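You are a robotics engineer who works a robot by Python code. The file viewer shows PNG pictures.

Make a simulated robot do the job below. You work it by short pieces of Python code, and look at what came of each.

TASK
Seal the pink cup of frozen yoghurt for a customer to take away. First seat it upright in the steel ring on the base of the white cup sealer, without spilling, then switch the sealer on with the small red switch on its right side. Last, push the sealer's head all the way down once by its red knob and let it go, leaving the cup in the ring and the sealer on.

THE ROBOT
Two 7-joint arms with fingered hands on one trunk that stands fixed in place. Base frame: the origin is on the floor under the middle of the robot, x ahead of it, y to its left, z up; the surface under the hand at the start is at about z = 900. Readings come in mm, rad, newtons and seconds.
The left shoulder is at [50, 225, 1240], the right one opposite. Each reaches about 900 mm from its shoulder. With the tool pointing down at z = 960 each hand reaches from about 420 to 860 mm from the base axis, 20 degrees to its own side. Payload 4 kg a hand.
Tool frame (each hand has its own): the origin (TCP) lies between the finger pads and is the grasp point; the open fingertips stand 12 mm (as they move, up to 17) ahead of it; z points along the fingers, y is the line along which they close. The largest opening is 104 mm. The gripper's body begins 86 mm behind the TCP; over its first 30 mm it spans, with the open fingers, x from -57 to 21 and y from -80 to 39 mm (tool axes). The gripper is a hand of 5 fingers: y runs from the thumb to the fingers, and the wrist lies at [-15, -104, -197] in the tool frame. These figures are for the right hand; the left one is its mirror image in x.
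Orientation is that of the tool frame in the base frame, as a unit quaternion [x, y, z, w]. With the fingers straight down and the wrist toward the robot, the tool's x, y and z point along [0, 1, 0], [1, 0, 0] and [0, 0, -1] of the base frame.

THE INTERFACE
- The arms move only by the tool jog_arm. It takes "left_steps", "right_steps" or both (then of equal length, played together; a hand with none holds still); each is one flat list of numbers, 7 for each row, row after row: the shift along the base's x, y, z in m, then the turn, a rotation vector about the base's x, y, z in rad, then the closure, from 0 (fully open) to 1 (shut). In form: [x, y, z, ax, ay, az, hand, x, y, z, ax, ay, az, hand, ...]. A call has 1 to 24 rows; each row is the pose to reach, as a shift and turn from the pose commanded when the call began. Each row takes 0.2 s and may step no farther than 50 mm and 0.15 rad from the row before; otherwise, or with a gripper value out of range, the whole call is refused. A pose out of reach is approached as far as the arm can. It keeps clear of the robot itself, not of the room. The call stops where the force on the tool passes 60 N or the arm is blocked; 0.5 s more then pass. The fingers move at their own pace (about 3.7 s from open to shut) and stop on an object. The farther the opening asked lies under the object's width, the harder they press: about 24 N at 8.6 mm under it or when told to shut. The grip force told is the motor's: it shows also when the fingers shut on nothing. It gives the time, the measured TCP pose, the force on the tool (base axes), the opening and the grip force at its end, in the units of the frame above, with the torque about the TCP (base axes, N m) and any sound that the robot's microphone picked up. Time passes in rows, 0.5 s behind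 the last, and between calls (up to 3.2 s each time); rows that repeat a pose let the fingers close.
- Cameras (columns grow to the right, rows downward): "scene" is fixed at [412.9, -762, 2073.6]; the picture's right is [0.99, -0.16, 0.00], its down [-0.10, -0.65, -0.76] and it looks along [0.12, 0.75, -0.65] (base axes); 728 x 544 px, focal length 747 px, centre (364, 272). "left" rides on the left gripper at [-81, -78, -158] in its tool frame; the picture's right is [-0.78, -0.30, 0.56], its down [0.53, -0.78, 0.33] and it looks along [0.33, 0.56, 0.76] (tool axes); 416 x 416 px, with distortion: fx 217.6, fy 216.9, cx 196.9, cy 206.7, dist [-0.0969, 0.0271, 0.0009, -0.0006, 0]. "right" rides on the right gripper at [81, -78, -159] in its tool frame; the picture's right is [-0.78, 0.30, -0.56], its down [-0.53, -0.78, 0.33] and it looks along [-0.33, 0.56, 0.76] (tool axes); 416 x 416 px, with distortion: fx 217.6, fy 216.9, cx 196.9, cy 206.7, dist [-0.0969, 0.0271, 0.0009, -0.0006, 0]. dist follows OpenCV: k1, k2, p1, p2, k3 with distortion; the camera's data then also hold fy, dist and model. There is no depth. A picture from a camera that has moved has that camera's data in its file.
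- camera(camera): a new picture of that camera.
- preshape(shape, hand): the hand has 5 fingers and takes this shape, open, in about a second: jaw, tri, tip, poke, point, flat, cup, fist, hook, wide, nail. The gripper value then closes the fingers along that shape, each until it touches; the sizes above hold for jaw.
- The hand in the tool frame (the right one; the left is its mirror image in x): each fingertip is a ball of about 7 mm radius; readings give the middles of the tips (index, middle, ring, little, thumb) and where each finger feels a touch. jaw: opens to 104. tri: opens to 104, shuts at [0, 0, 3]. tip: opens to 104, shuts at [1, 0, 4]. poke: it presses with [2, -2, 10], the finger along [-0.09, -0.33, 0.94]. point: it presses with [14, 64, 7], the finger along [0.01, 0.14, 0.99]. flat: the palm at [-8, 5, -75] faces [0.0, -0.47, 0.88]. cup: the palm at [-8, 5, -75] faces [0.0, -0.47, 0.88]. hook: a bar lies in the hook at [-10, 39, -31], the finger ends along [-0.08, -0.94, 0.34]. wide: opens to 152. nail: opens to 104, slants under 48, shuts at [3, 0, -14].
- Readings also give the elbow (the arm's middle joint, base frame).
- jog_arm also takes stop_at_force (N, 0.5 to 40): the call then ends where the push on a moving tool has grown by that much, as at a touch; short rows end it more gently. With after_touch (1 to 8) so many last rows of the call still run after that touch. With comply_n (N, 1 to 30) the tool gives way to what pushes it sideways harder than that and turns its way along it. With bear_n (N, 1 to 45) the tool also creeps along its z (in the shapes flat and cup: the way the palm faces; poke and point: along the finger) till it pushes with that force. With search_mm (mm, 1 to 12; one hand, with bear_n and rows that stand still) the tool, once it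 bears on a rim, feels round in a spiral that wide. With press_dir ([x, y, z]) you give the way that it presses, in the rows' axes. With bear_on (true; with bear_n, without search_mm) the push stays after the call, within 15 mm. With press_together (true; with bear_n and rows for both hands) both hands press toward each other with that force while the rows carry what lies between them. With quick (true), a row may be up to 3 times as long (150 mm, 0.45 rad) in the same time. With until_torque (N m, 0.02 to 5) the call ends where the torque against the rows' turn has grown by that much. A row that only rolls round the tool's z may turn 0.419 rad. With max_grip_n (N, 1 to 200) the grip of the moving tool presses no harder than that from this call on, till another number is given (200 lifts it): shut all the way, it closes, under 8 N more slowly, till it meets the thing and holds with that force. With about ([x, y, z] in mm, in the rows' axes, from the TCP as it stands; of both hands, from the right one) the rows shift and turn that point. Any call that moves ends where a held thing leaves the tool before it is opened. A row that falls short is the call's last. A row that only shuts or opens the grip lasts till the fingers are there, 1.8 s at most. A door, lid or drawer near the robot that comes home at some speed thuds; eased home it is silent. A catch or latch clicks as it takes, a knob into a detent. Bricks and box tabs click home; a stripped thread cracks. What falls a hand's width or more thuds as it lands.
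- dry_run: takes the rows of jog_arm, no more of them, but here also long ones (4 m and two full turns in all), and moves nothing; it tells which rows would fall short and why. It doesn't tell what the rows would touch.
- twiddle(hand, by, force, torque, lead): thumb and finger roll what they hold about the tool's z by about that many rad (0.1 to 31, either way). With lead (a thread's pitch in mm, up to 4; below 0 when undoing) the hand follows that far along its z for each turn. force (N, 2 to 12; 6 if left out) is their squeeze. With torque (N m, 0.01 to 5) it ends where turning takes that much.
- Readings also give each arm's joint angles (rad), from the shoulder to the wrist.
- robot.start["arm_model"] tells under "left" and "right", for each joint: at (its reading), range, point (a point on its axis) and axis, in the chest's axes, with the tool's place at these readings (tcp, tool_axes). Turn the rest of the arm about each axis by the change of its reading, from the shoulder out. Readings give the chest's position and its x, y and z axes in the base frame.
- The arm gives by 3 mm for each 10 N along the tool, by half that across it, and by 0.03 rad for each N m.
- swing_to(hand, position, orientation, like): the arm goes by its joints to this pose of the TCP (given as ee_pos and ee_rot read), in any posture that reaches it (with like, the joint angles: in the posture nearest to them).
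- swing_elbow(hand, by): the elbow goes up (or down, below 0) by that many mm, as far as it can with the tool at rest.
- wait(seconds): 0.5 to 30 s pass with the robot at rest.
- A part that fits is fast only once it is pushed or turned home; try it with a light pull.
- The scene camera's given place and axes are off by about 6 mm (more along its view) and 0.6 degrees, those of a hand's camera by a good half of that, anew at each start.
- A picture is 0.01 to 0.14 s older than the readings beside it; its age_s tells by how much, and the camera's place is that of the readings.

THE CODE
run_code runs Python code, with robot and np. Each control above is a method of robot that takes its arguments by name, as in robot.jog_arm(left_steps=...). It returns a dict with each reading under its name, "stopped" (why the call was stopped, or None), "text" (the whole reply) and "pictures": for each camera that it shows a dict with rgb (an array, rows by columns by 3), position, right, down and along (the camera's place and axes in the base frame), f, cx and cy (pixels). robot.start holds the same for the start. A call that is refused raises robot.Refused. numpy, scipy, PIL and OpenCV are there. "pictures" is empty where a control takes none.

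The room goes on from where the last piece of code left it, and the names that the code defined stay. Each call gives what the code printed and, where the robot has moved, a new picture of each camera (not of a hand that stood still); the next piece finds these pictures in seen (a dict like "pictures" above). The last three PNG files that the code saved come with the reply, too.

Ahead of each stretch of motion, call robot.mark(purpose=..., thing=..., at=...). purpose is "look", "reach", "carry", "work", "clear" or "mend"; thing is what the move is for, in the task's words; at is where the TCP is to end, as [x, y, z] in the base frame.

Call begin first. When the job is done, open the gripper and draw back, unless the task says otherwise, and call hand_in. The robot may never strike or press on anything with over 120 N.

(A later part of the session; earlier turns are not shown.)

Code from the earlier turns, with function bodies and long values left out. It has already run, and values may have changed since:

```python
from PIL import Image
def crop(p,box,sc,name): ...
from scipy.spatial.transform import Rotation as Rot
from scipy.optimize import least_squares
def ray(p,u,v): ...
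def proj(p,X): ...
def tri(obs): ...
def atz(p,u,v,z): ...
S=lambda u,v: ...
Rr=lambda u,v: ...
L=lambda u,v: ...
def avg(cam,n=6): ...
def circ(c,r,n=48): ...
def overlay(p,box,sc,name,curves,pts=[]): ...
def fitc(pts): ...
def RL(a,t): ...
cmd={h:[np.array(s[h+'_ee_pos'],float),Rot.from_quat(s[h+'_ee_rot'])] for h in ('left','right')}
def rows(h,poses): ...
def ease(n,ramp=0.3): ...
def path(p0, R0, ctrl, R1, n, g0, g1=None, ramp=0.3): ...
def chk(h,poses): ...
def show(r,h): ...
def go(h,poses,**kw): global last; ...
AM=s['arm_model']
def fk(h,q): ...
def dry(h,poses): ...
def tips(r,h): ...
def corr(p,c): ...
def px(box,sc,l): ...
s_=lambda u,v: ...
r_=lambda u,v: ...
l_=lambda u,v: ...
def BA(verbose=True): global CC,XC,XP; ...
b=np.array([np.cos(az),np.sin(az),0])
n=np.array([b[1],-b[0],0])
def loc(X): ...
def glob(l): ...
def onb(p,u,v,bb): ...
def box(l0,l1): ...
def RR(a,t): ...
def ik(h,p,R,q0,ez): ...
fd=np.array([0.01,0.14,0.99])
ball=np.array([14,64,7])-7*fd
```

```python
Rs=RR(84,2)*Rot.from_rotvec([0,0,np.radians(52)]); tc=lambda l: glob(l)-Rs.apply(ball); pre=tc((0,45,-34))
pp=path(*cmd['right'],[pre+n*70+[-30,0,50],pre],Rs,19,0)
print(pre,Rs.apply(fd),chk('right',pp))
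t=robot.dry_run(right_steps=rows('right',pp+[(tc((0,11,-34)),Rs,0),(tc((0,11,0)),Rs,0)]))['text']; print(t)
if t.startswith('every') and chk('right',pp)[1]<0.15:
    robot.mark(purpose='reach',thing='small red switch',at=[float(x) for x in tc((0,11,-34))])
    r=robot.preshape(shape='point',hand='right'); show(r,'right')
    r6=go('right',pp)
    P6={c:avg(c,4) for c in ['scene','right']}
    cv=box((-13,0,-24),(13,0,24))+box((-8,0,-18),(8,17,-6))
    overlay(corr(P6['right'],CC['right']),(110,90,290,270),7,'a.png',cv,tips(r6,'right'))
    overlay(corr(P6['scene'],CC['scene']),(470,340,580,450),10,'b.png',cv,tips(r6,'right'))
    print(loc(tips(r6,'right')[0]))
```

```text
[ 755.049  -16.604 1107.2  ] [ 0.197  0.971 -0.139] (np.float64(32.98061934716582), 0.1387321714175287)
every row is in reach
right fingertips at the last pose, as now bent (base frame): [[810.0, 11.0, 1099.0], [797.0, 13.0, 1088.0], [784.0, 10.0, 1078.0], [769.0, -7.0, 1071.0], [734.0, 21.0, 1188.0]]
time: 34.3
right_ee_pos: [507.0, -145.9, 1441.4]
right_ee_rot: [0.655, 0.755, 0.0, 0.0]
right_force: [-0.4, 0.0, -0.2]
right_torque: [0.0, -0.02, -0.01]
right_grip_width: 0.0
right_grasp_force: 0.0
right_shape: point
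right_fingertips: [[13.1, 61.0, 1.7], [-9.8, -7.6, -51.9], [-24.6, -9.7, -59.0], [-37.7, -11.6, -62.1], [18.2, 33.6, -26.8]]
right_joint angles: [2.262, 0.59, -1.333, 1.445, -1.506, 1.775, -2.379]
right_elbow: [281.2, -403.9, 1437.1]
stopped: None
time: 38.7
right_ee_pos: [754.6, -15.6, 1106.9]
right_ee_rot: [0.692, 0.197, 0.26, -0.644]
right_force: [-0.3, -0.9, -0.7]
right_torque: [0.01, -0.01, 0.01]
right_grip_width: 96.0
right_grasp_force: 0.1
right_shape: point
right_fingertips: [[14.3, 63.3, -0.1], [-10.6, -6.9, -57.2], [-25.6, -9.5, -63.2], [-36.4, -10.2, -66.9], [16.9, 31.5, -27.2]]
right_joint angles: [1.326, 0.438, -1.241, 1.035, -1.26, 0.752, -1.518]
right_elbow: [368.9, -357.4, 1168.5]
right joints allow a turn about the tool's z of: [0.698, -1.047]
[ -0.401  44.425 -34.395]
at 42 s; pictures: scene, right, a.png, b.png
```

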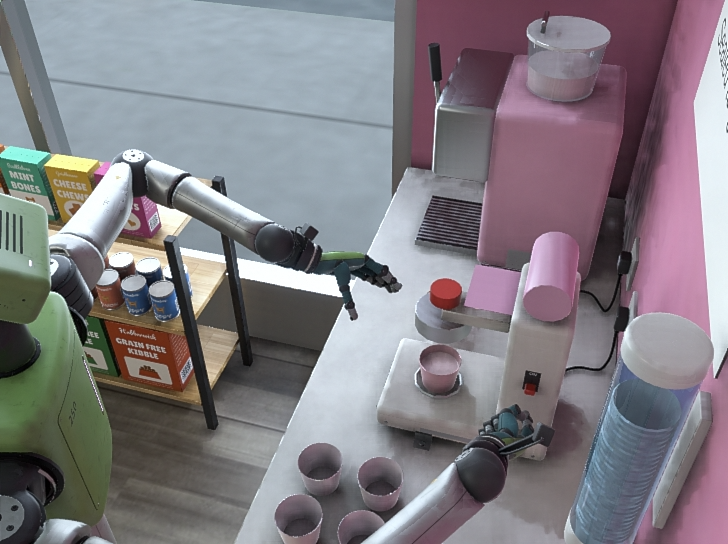

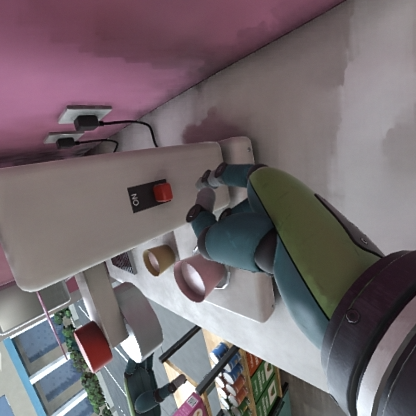

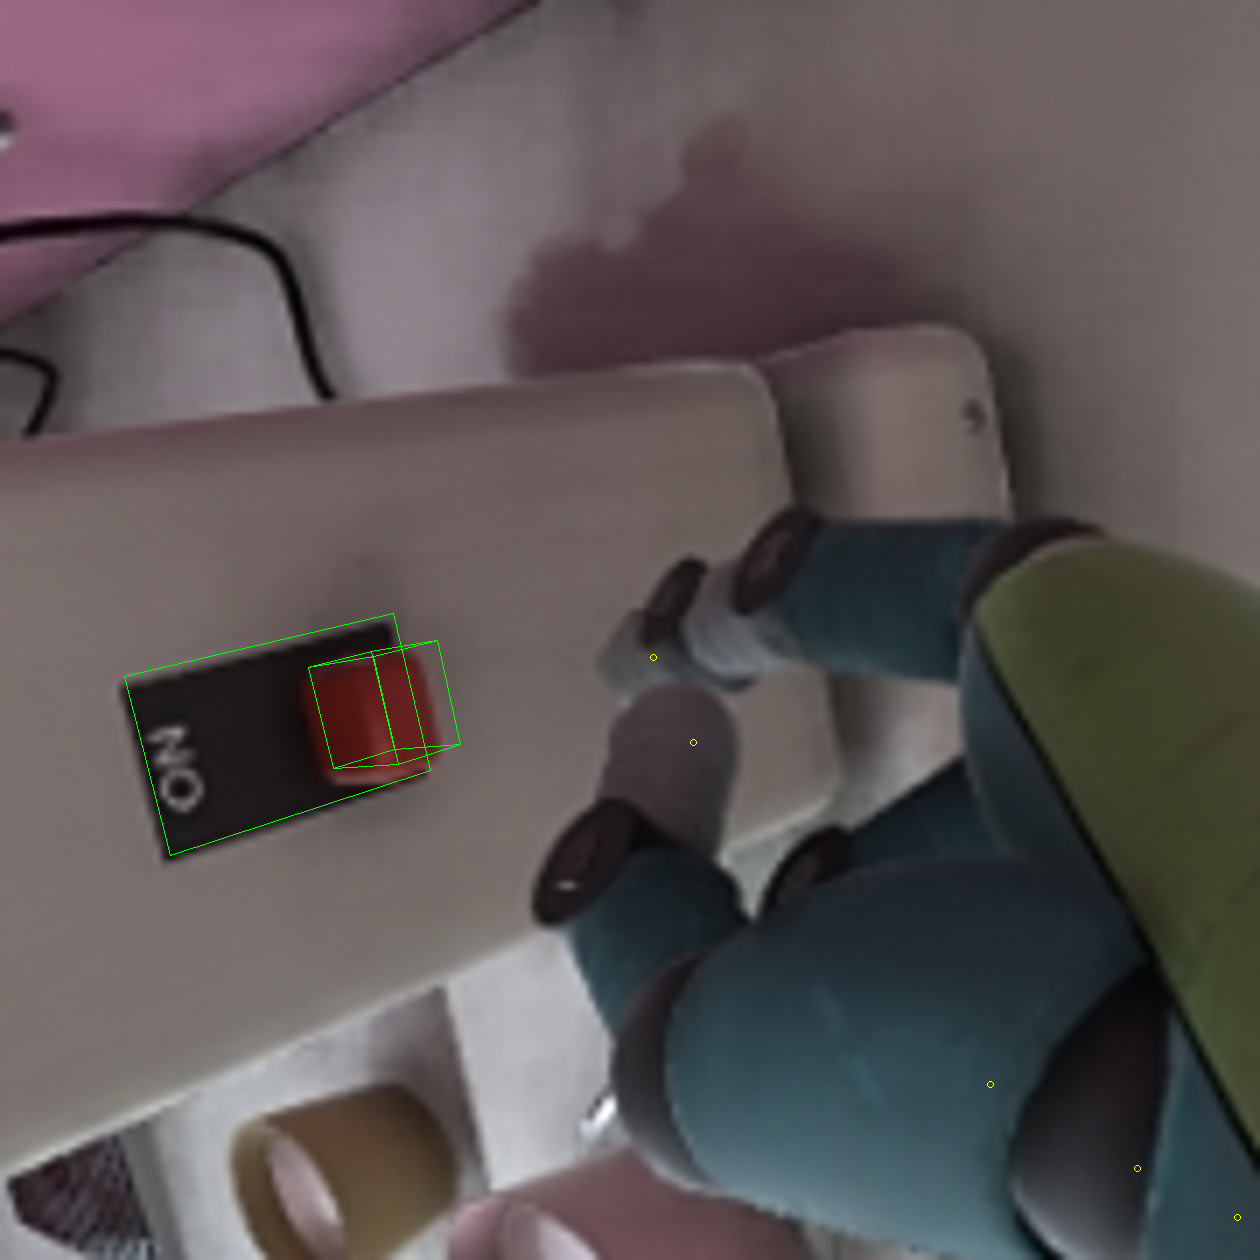

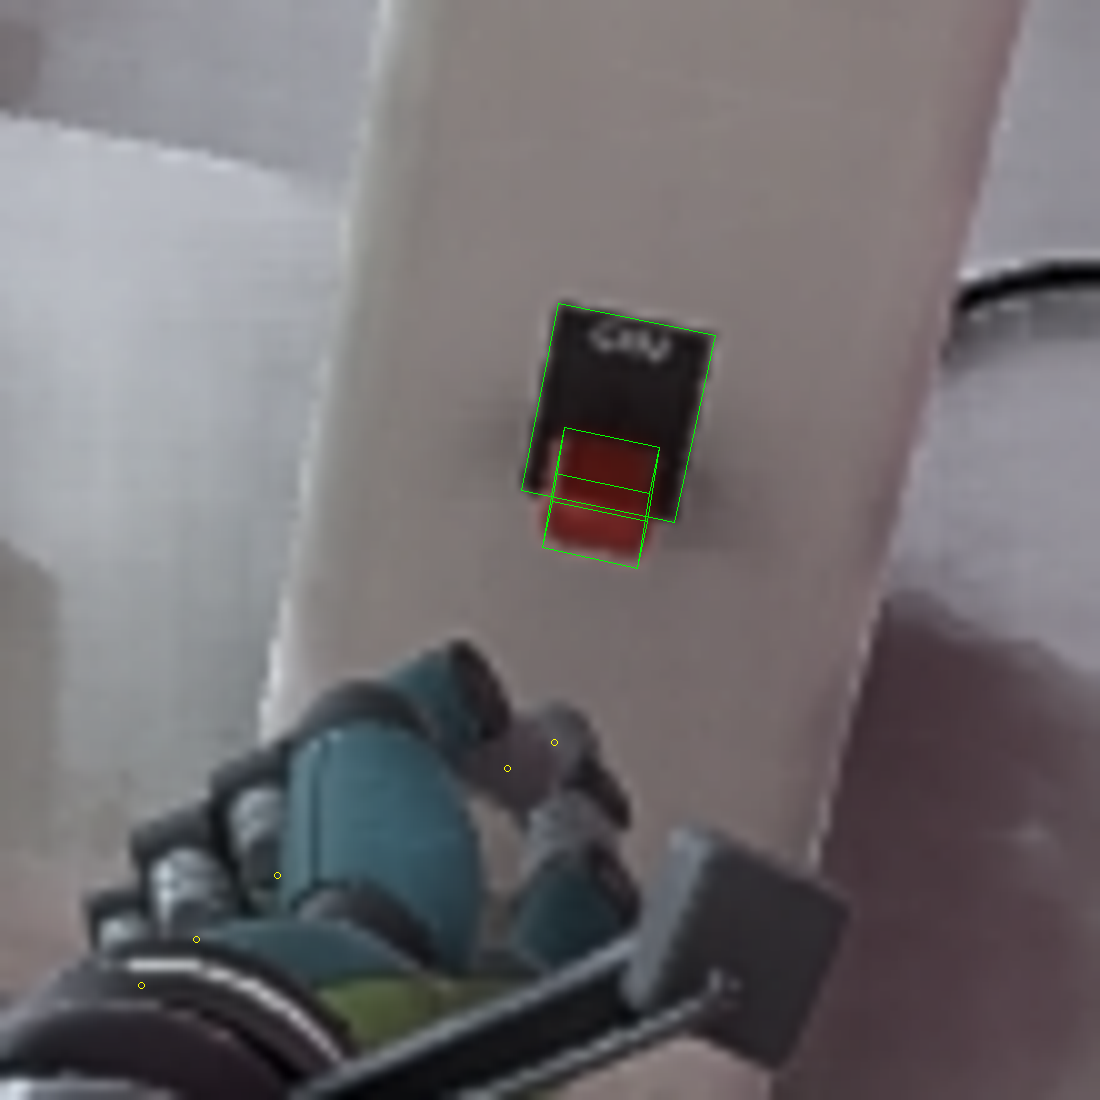

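```python
pp=path(*cmd['right'],[tc((-0.3,11,-32))],Rs,5,0)
r=go('right',pp,stop_at_force=5)
print(loc(tips(r,'right')[0]))
if not r['stopped']:
    robot.mark(purpose='work',thing='small red switch',at=[float(x) for x in tc((-0.3,11,0))])
    pp=[(tc((-0.3,11,z)),Rs,0) for z in (-28,-24,-20.5,-17,-14,-11,-8.5,-6,-4,-2,0,2)]
    r7=go('right',pp,stop_at_force=9)
    print(loc(tips(r7,'right')[0]))
    P7={c:avg(c,3) for c in ['scene','right','left']}
    overlay(corr(P7['right'],CC['right']),(110,90,290,270),6,'a.png',box((-13,0,-24),(13,0,24)),tips(r7,'right'))
    overlay(corr(P7['scene'],CC['scene']),(470,320,580,430),8,'b.png',[],tips(r7,'right'))
    crop(P7['left'],(160,180,360,380),5,'c.png')
```

```text
stopped: None
time: 45.5
right_ee_pos: [769.5, 14.7, 1108.7]
right_ee_rot: [0.692, 0.198, 0.26, -0.644]
right_force: [0.5, 0.3, 0.0]
right_torque: [0.01, 0.02, 0.01]
right_grip_width: 96.0
right_grasp_force: 0.1
right_shape: point
right_fingertips: [[14.3, 63.3, -0.1], [-10.6, -6.9, -57.2], [-25.6, -9.5, -63.2], [-36.4, -10.2, -66.9], [16.9, 31.5, -27.2]]
right_joint angles: [1.347, 0.335, -1.241, 0.918, -1.264, 0.756, -1.539]
right_elbow: [379.8, -325.9, 1171.4]
right joints allow a turn about the tool's z of: [0.524, -1.047]
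[ -0.315  10.59  -32.527]
stopped: stopped in row 12 (right hand): the force on the tool changed by as much as was asked; the commanded pose now lies on the row's line, as far along as the tool got
time: 49.0
right_ee_pos: [768.9, 14.6, 1139.1]
right_ee_rot: [0.692, 0.192, 0.254, -0.648]
right_force: [-0.5, 1.0, -9.7]
right_torque: [0.19, 0.44, 0.02]
right_grip_width: 96.0
right_grasp_force: 0.0
right_shape: point
right_fingertips: [[13.1, 64.8, -1.0], [-10.6, -6.9, -57.2], [-25.6, -9.5, -63.2], [-36.4, -10.2, -66.9], [16.9, 31.5, -27.2]]
right_touch: [[16.3, 60.3, -10.1], -, -, -, -]
right_joint angles: [1.396, 0.34, -1.237, 0.922, -1.258, 0.803, -1.489]
right_elbow: [382.7, -323.6, 1184.9]
right joints allow a turn about the tool's z of: [0.524, -1.047]
heard: click
stopped in row 12 (right hand): the force on the tool changed by as much as was asked; the commanded pose now lies on the row's line, as far along as the tool got
[-1.329 11.881 -4.93 ]
at 52 s; pictures: scene, right, a.png, b.png, c.png
```

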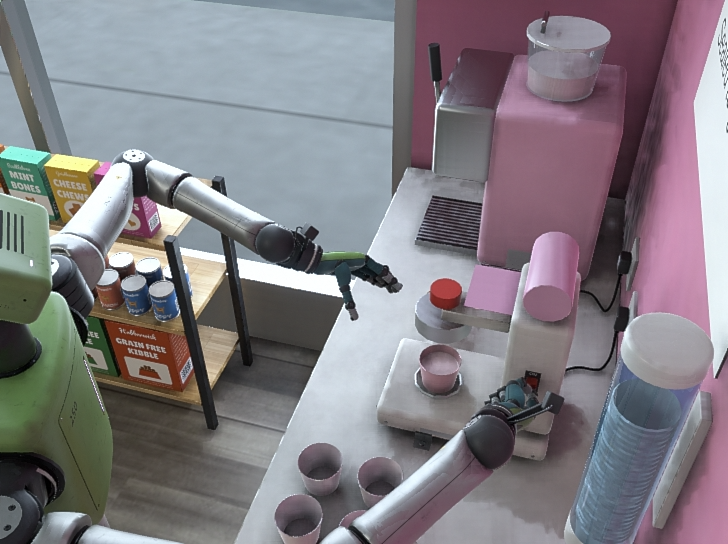

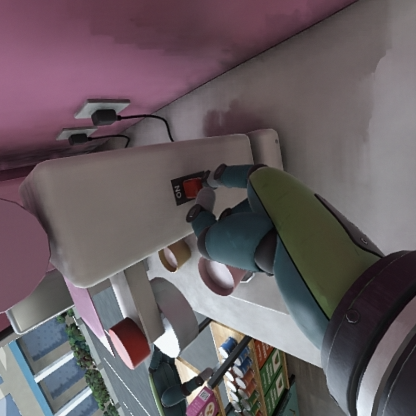

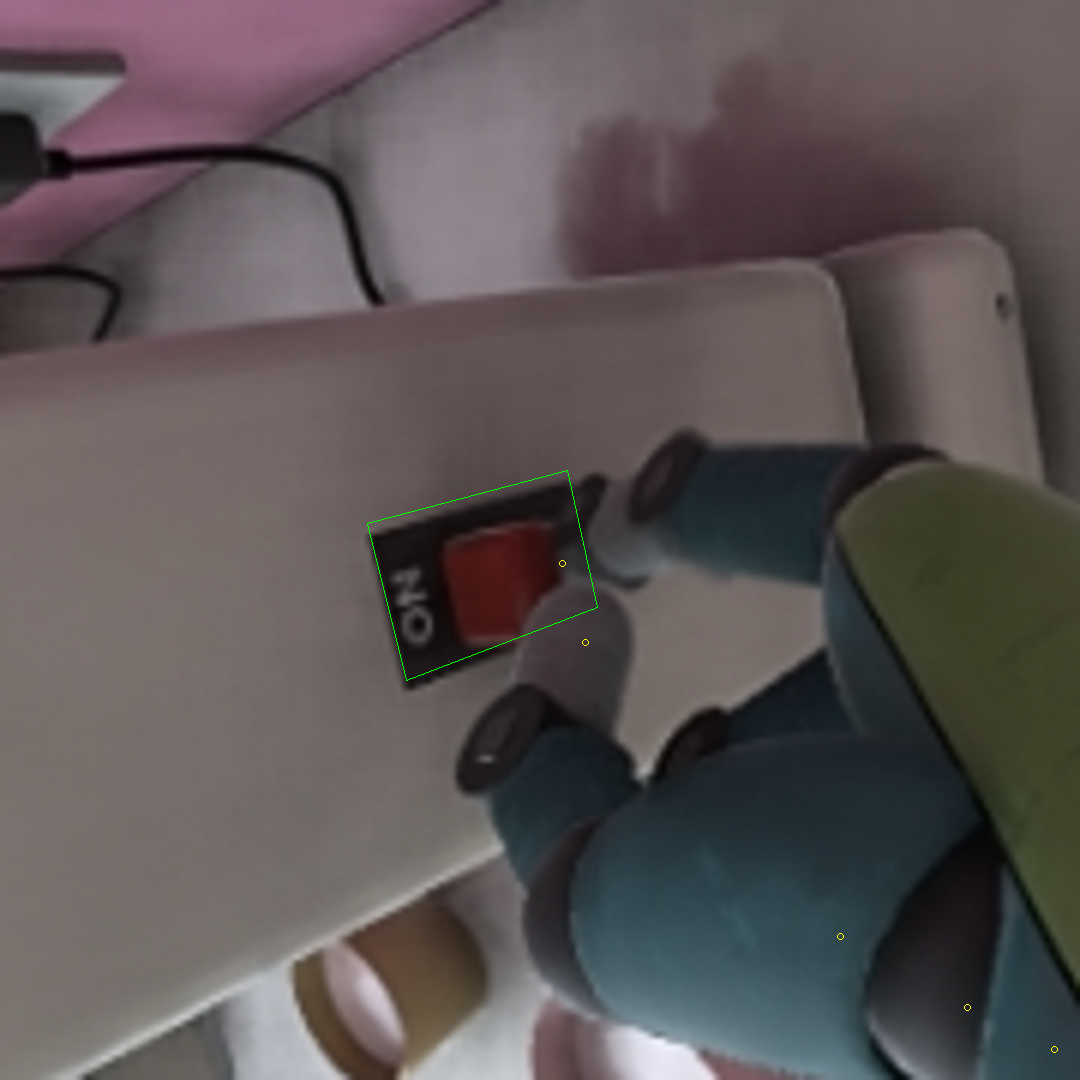

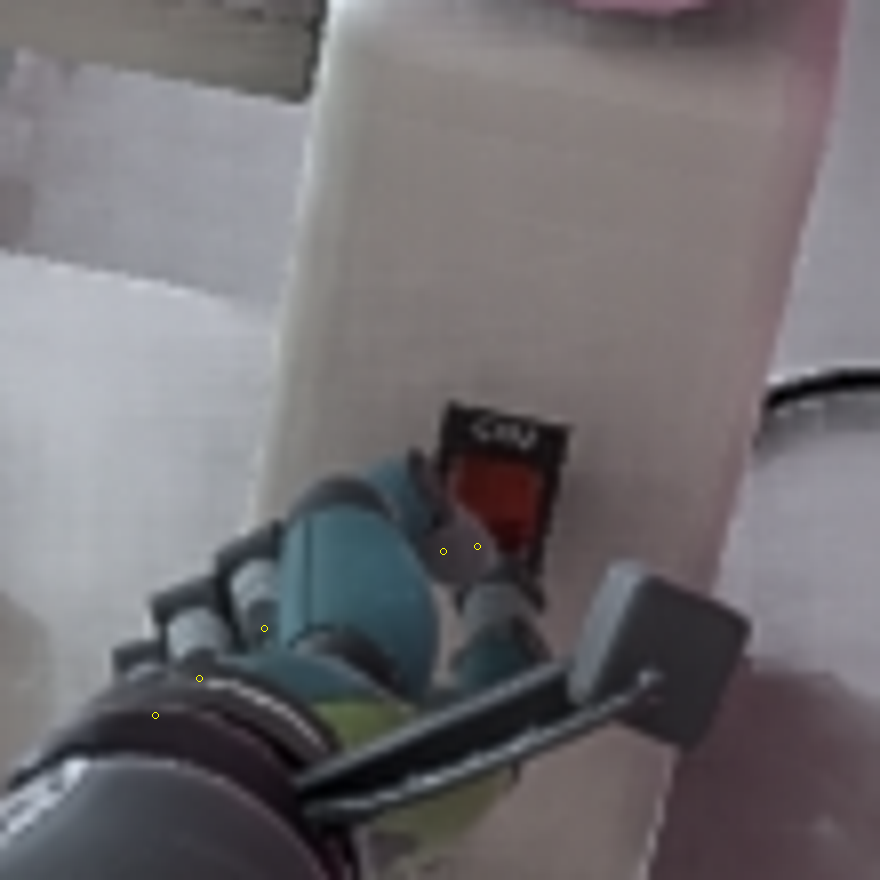

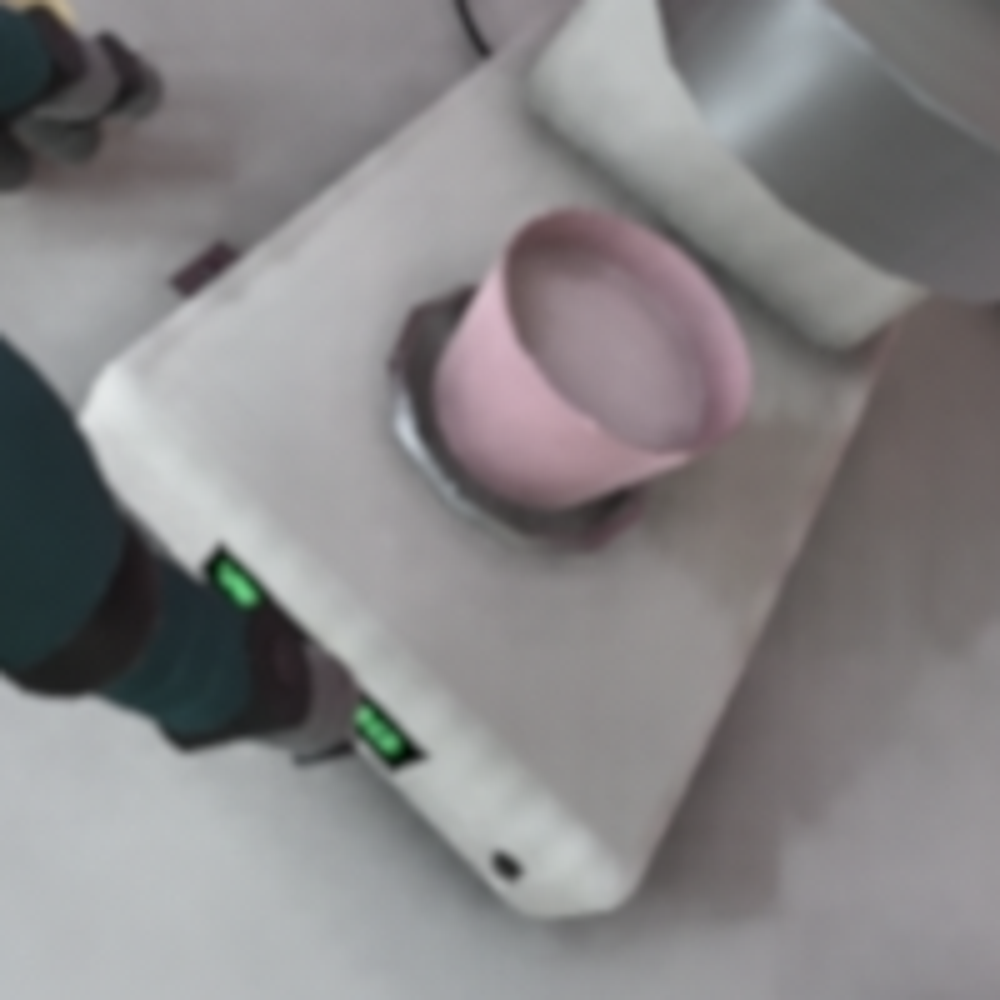

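```python
p0=cmd['right'][0].copy(); end=p0+n*130-b*50+[0,0,10]
robot.mark(purpose='clear',thing='small red switch',at=[float(x) for x in end])
pp=path(*cmd['right'],[p0+n*15+[0,0,-18],p0+n*70+[0,0,-5],end],cmd['right'][1],8,0)
print(chk('right',pp),[ (loc(p)-loc(p0)).round(1) for p,_,_ in pp])
r8=go('right',pp)
P8={c:avg(c,4) for c in ['scene','right','left']}
crop(P8['right'],(60,120,300,360),5,'a.png')
crop(P8['left'],(185,270,285,370),10,'c.png')
```

```text
(np.float64(25.776898999956366), 0.0) [array([-0. ,  4. , -3.5]), array([-0.9, 19.3, -8.3]), array([-5.3, 44.6, -7.8]), array([-13.1,  68.9,  -4.1]), array([-23.9,  91.8,   0.8]), array([-37.2, 113.3,   5.9]), array([-46.7, 125.9,   9. ]), array([-50., 130.,  10.])]
stopped: None
time: 54.8
right_ee_pos: [666.7, -81.2, 1148.7]
right_ee_rot: [0.692, 0.198, 0.259, -0.644]
right_force: [0.1, 0.3, -0.6]
right_torque: [-0.02, -0.03, 0.01]
right_grip_width: 0.0
right_grasp_force: 0.0
right_shape: point
right_fingertips: [[13.8, 62.5, 0.0], [-10.6, -6.9, -57.2], [-25.6, -9.5, -63.2], [-36.4, -10.2, -66.9], [16.9, 31.5, -27.2]]
right_joint angles: [1.332, 0.782, -1.241, 1.51, -1.318, 0.747, -1.29]
right_elbow: [307.1, -459.1, 1183.5]
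right joints allow a turn about the tool's z of: [1.571, -0.873]
at 59 s; pictures: scene, right, a.png, c.png
```

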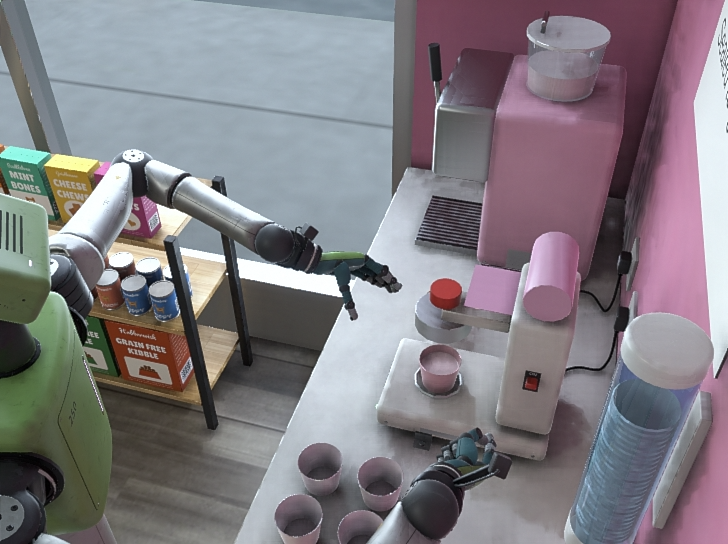

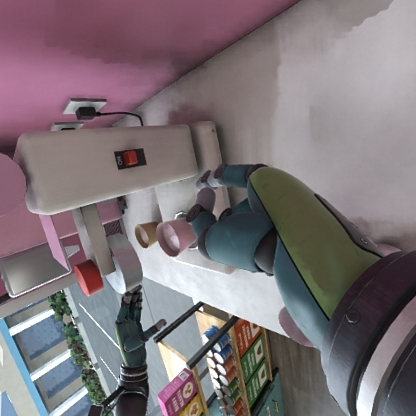

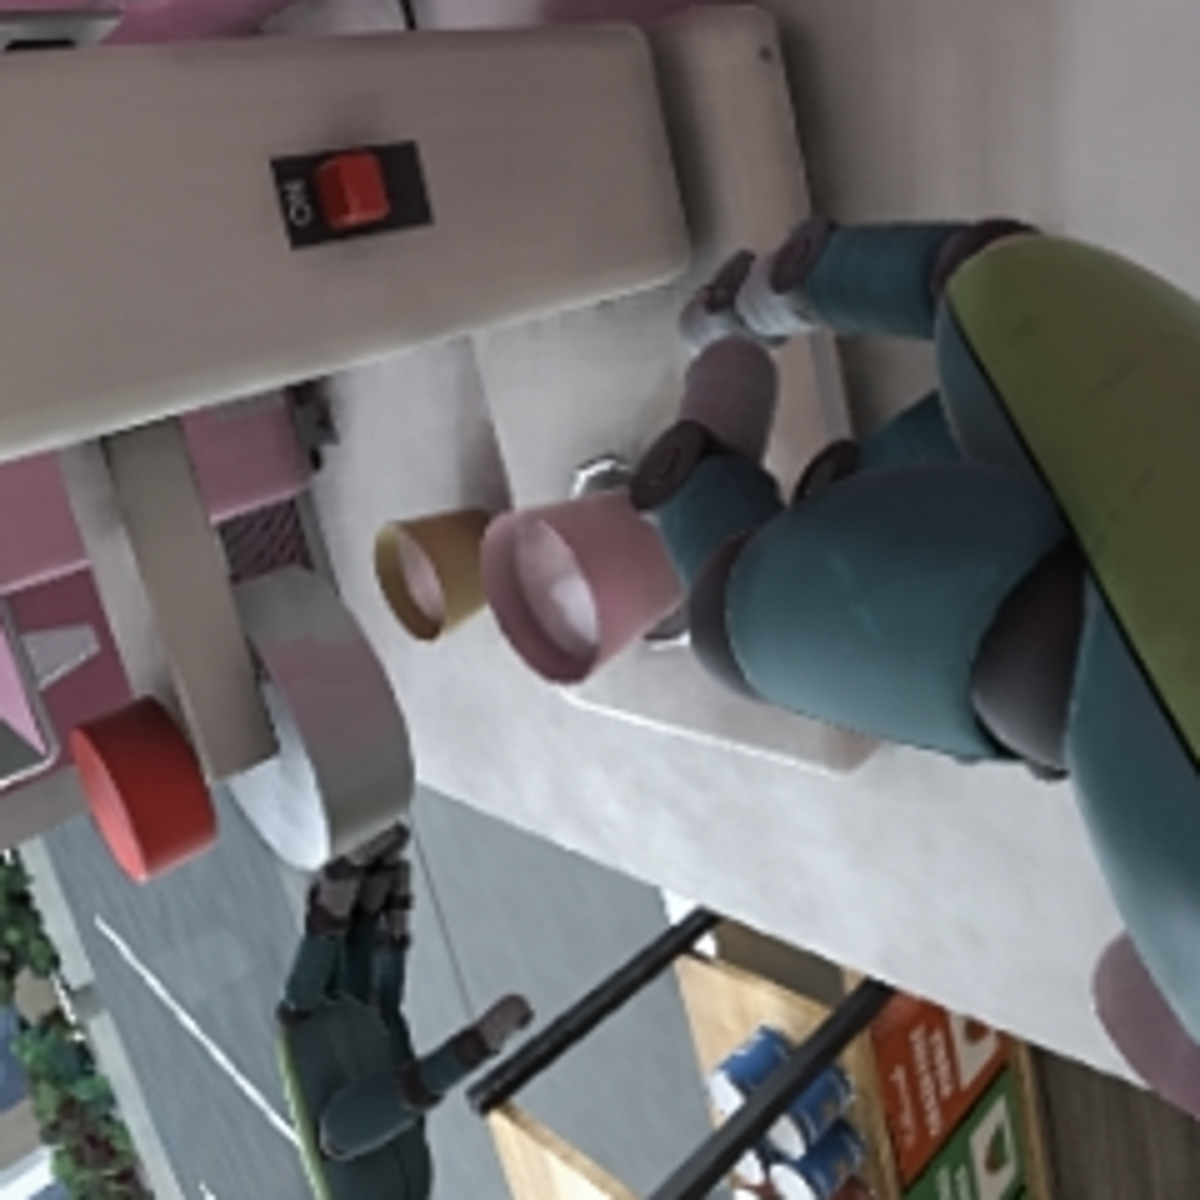

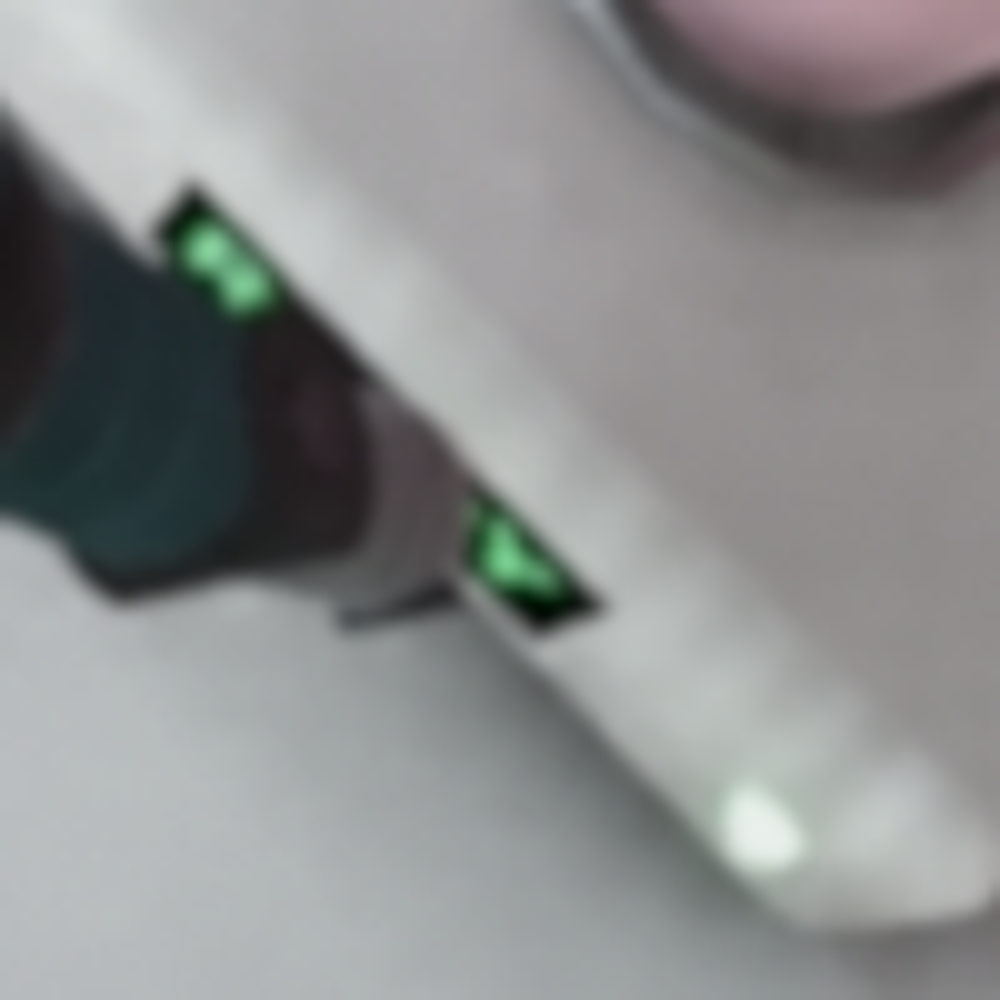

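```python
kn=np.array([705.8,164.5,1200.5])
fl=np.array([0.09,-0.33,0.94]); fl/=np.linalg.norm(fl); tipL=np.array([-2,-2,10.])
def Rk(yaz):
    R0=RL(yaz-90,90); d=R0.apply(fl); ax=np.cross(d,[0,0,-1]); return Rot.from_rotvec(ax/np.linalg.norm(ax)*np.arcsin(np.linalg.norm(ax))*0.8)*R0
Rp=Rk(0); kp=kn-3*b
tk=lambda dz: kp+[0,0,dz]-Rp.apply(tipL)
p0=cmd['left'][0]
ppk=path(*cmd['left'],[p0+[0,0,190],tk(110)+[-20,25,0],tk(15)],Rp,16,0)
print(chk('left',ppk))
import itertools
G=np.array(list(itertools.product(np.linspace(-23,58,5),np.linspace(-55,41,5),np.linspace(-129,-12,5)))+[list(tipL)])
for p,R,g in ppk:
    X=p+R.apply(G); rr=np.linalg.norm(X[:,:2]-kn[:2],axis=1)
    d1=np.hypot(np.maximum(rr-53,0),np.maximum(X[:,2]-1155,0)); d2=np.hypot(np.maximum(rr-30,0),np.maximum(X[:,2]-1201,0))
    print(p.round(),d1.min().round(),d2.min().round(),((X-kn)@b).max().round())
print(robot.dry_run(left_steps=rows('left',ppk+[(tk(-50),Rp,0),(tk(-115),Rp,0)]))['text'])
cv=[circ(kn,28),circ(kn+[0,0,-50],52),circ(kn+[0,0,-80],52),circ([706.4,165.2,1020],40)]
overlay(corr(P8['right'],CC['right']),(40,180,220,340),6,'a.png',cv)
overlay(corr(P8['left'],CC['left']),(230,90,416,300),5,'c.png',cv)
```

```text
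(np.float64(27.799495801306165), 0.08716015447588812)
[ 603.  284. 1081.] 96.0 119.0 -121.0
[ 603.  284. 1090.] 96.0 119.0 -120.0
[ 603.  283. 1104.] 96.0 119.0 -118.0
[ 605.  282. 1124.] 93.0 116.0 -115.0
[ 607.  279. 1150.] 89.0 109.0 -109.0
[ 612.  274. 1177.] 86.0 99.0 -101.0
[ 618.  267. 1203.] 86.0 92.0 -90.0
[ 627.  257. 1228.] 90.0 88.0 -77.0
[ 638.  244. 1249.] 97.0 80.0 -59.0
[ 653.  227. 1266.] 105.0 73.0 -37.0
[ 670.  207. 1272.] 107.0 65.0 -11.0
[ 686.  188. 1263.] 99.0 53.0 12.0
[ 695.  177. 1249.] 84.0 38.0 26.0
[ 700.  172. 1236.] 71.0 25.0 33.0
[ 702.  169. 1228.] 63.0 17.0 36.0
[ 702.  169. 1225.] 60.0 14.0 37.0
every row is in reach
left fingertips at the last pose, as now bent (base frame): [[759.0, 164.0, 1109.0], [761.0, 181.0, 1107.0], [761.0, 197.0, 1109.0], [753.0, 214.0, 1126.0], [646.0, 168.0, 1078.0]]
at 61 s; pictures: scene, a.png, c.png
```

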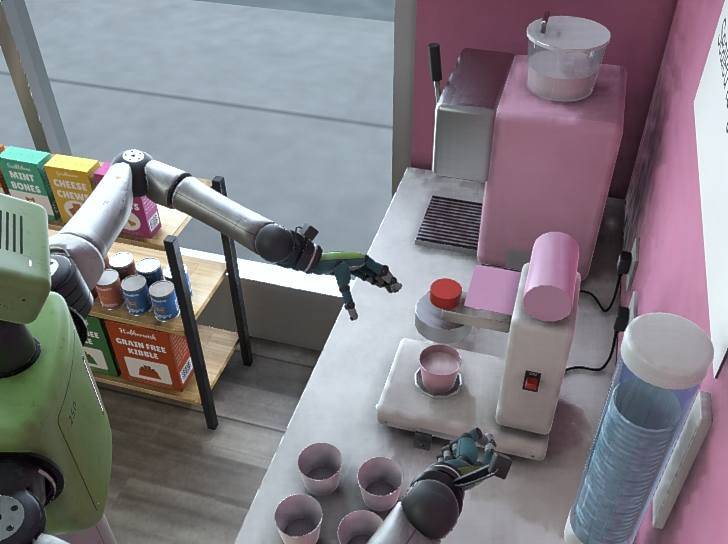

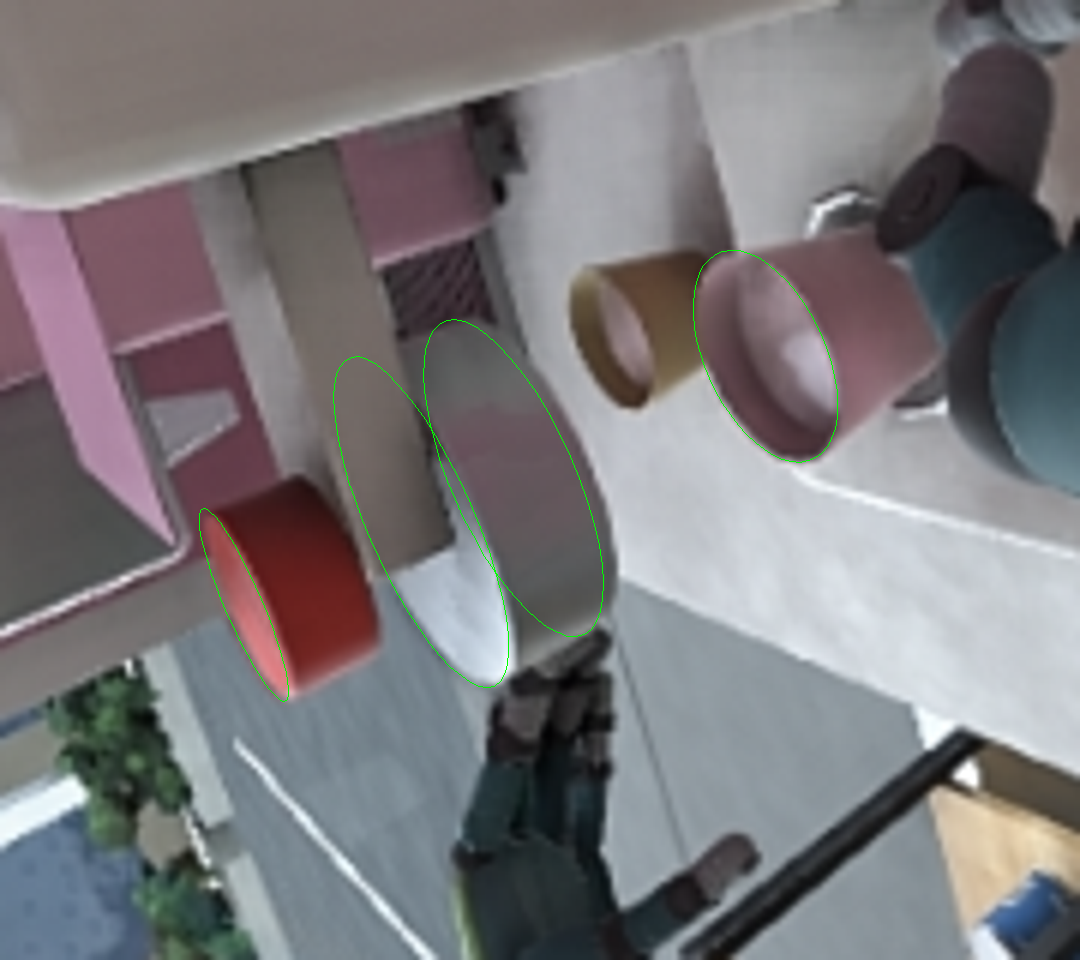

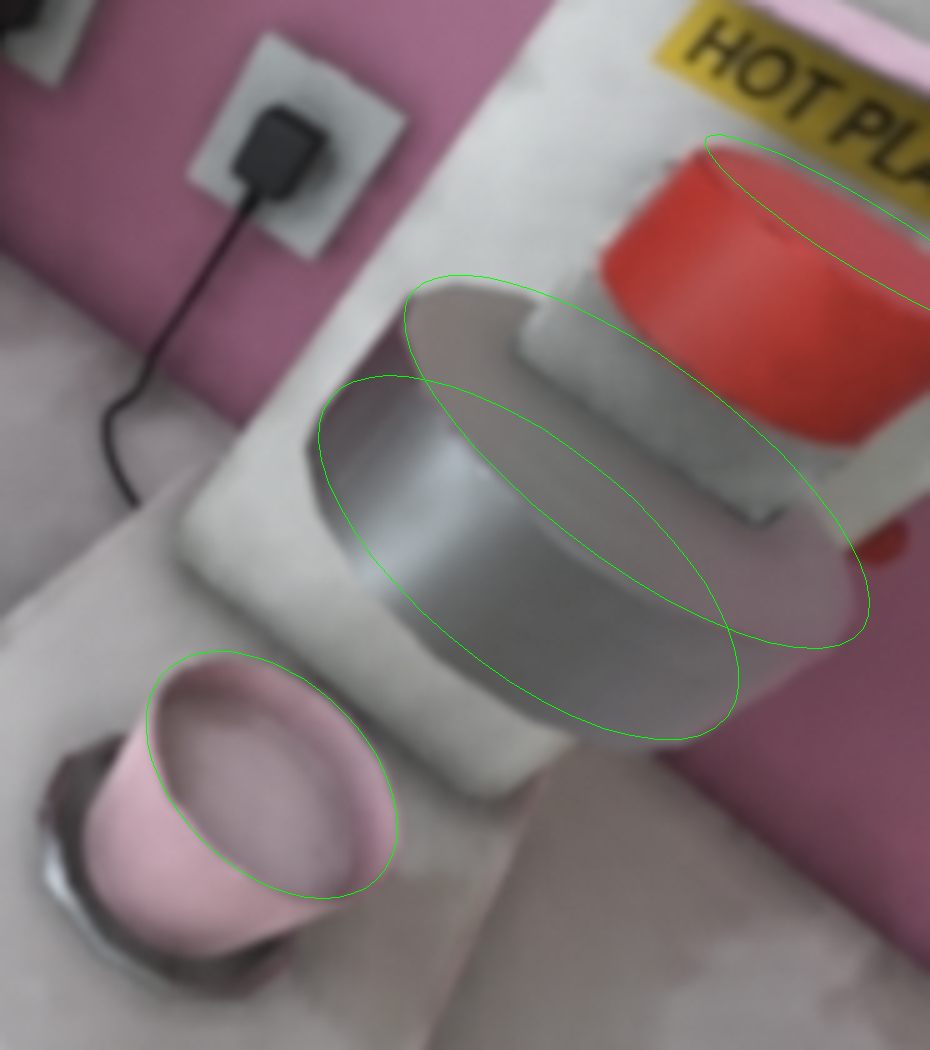

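```python
kn[2]=1198.5; kp=kn-3*b
ppk=path(*cmd['left'],[cmd['left'][0]+[0,0,175],tk(90)+[-20,25,0],tk(10)],Rp,14,0)
print(chk('left',ppk))
robot.mark(purpose='reach',thing="red knob of the sealer's head",at=[float(x) for x in tk(0)])
r=robot.preshape(shape='poke',hand='left'); show(r,'left')
pd=robot.camera(camera='left')['pictures']['left']
r9=go('left',ppk)
P9={c:avg(c,3) for c in ['scene','right','left']}
Image.fromarray(pd['rgb']).crop((180,265,280,365)).resize((900,900),Image.BICUBIC).rotate(45,Image.BICUBIC).save('c.png')
overlay(corr(P9['right'],CC['right']),(0,180,220,400),5,'a.png',[],tips(r9,'left'))
overlay(corr(P9['scene'],CC['scene']),(350,180,560,400),5,'b.png',[],tips(r9,'left'))
print(np.array(tips(r9,'left'))-kn)
```

```text
(np.float64(29.779996511015543), 0.09958893863962222)
time: 63.3
left_ee_pos: [603.1, 285.3, 1078.4]
left_ee_rot: [0.416, 0.797, -0.202, 0.389]
left_force: [0.8, 0.5, 0.0]
left_torque: [0.01, -0.02, 0.04]
left_grip_width: 0.3
left_grasp_force: 0.0
left_shape: poke
left_fingertips: [[-2.4, 1.9, 3.3], [8.8, -3.2, -41.8], [25.7, -6.3, -49.2], [37.6, -9.1, -54.9], [-11.9, 0.2, -35.7]]
left_joint angles: [1.698, 1.293, -1.878, 2.005, 0.634, -0.583, 2.201]
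left_elbow: [163.9, 556.3, 1246.4]
stopped: None
time: 66.6
left_ee_pos: [704.7, 170.2, 1219.9]
left_ee_rot: [0.699, 0.701, 0.068, 0.121]
left_force: [0.1, 0.5, -0.8]
left_torque: [0.0, -0.01, -0.01]
left_grip_width: 0.3
left_grasp_force: 0.1
left_shape: poke
left_fingertips: [[-1.4, 0.2, 3.4], [8.7, -3.7, -47.0], [24.7, -6.7, -55.8], [36.4, -8.4, -61.6], [-6.4, -3.2, -40.8]]
left_joint angles: [2.061, 0.651, -1.897, 1.517, 1.237, -0.949, 1.07]
left_elbow: [309.7, 421.1, 1371.0]
left joints allow a turn about the tool's z of: [1.92, -2.094]
[[ -0.017   4.055  18.289]
 [-17.055  17.8    64.959]
 [-22.164  34.367  71.432]
 [-25.255  46.441  75.685]
 [-15.04    2.291  60.257]]
at 67 s; pictures: scene, left, c.png, a.png, b.png
```

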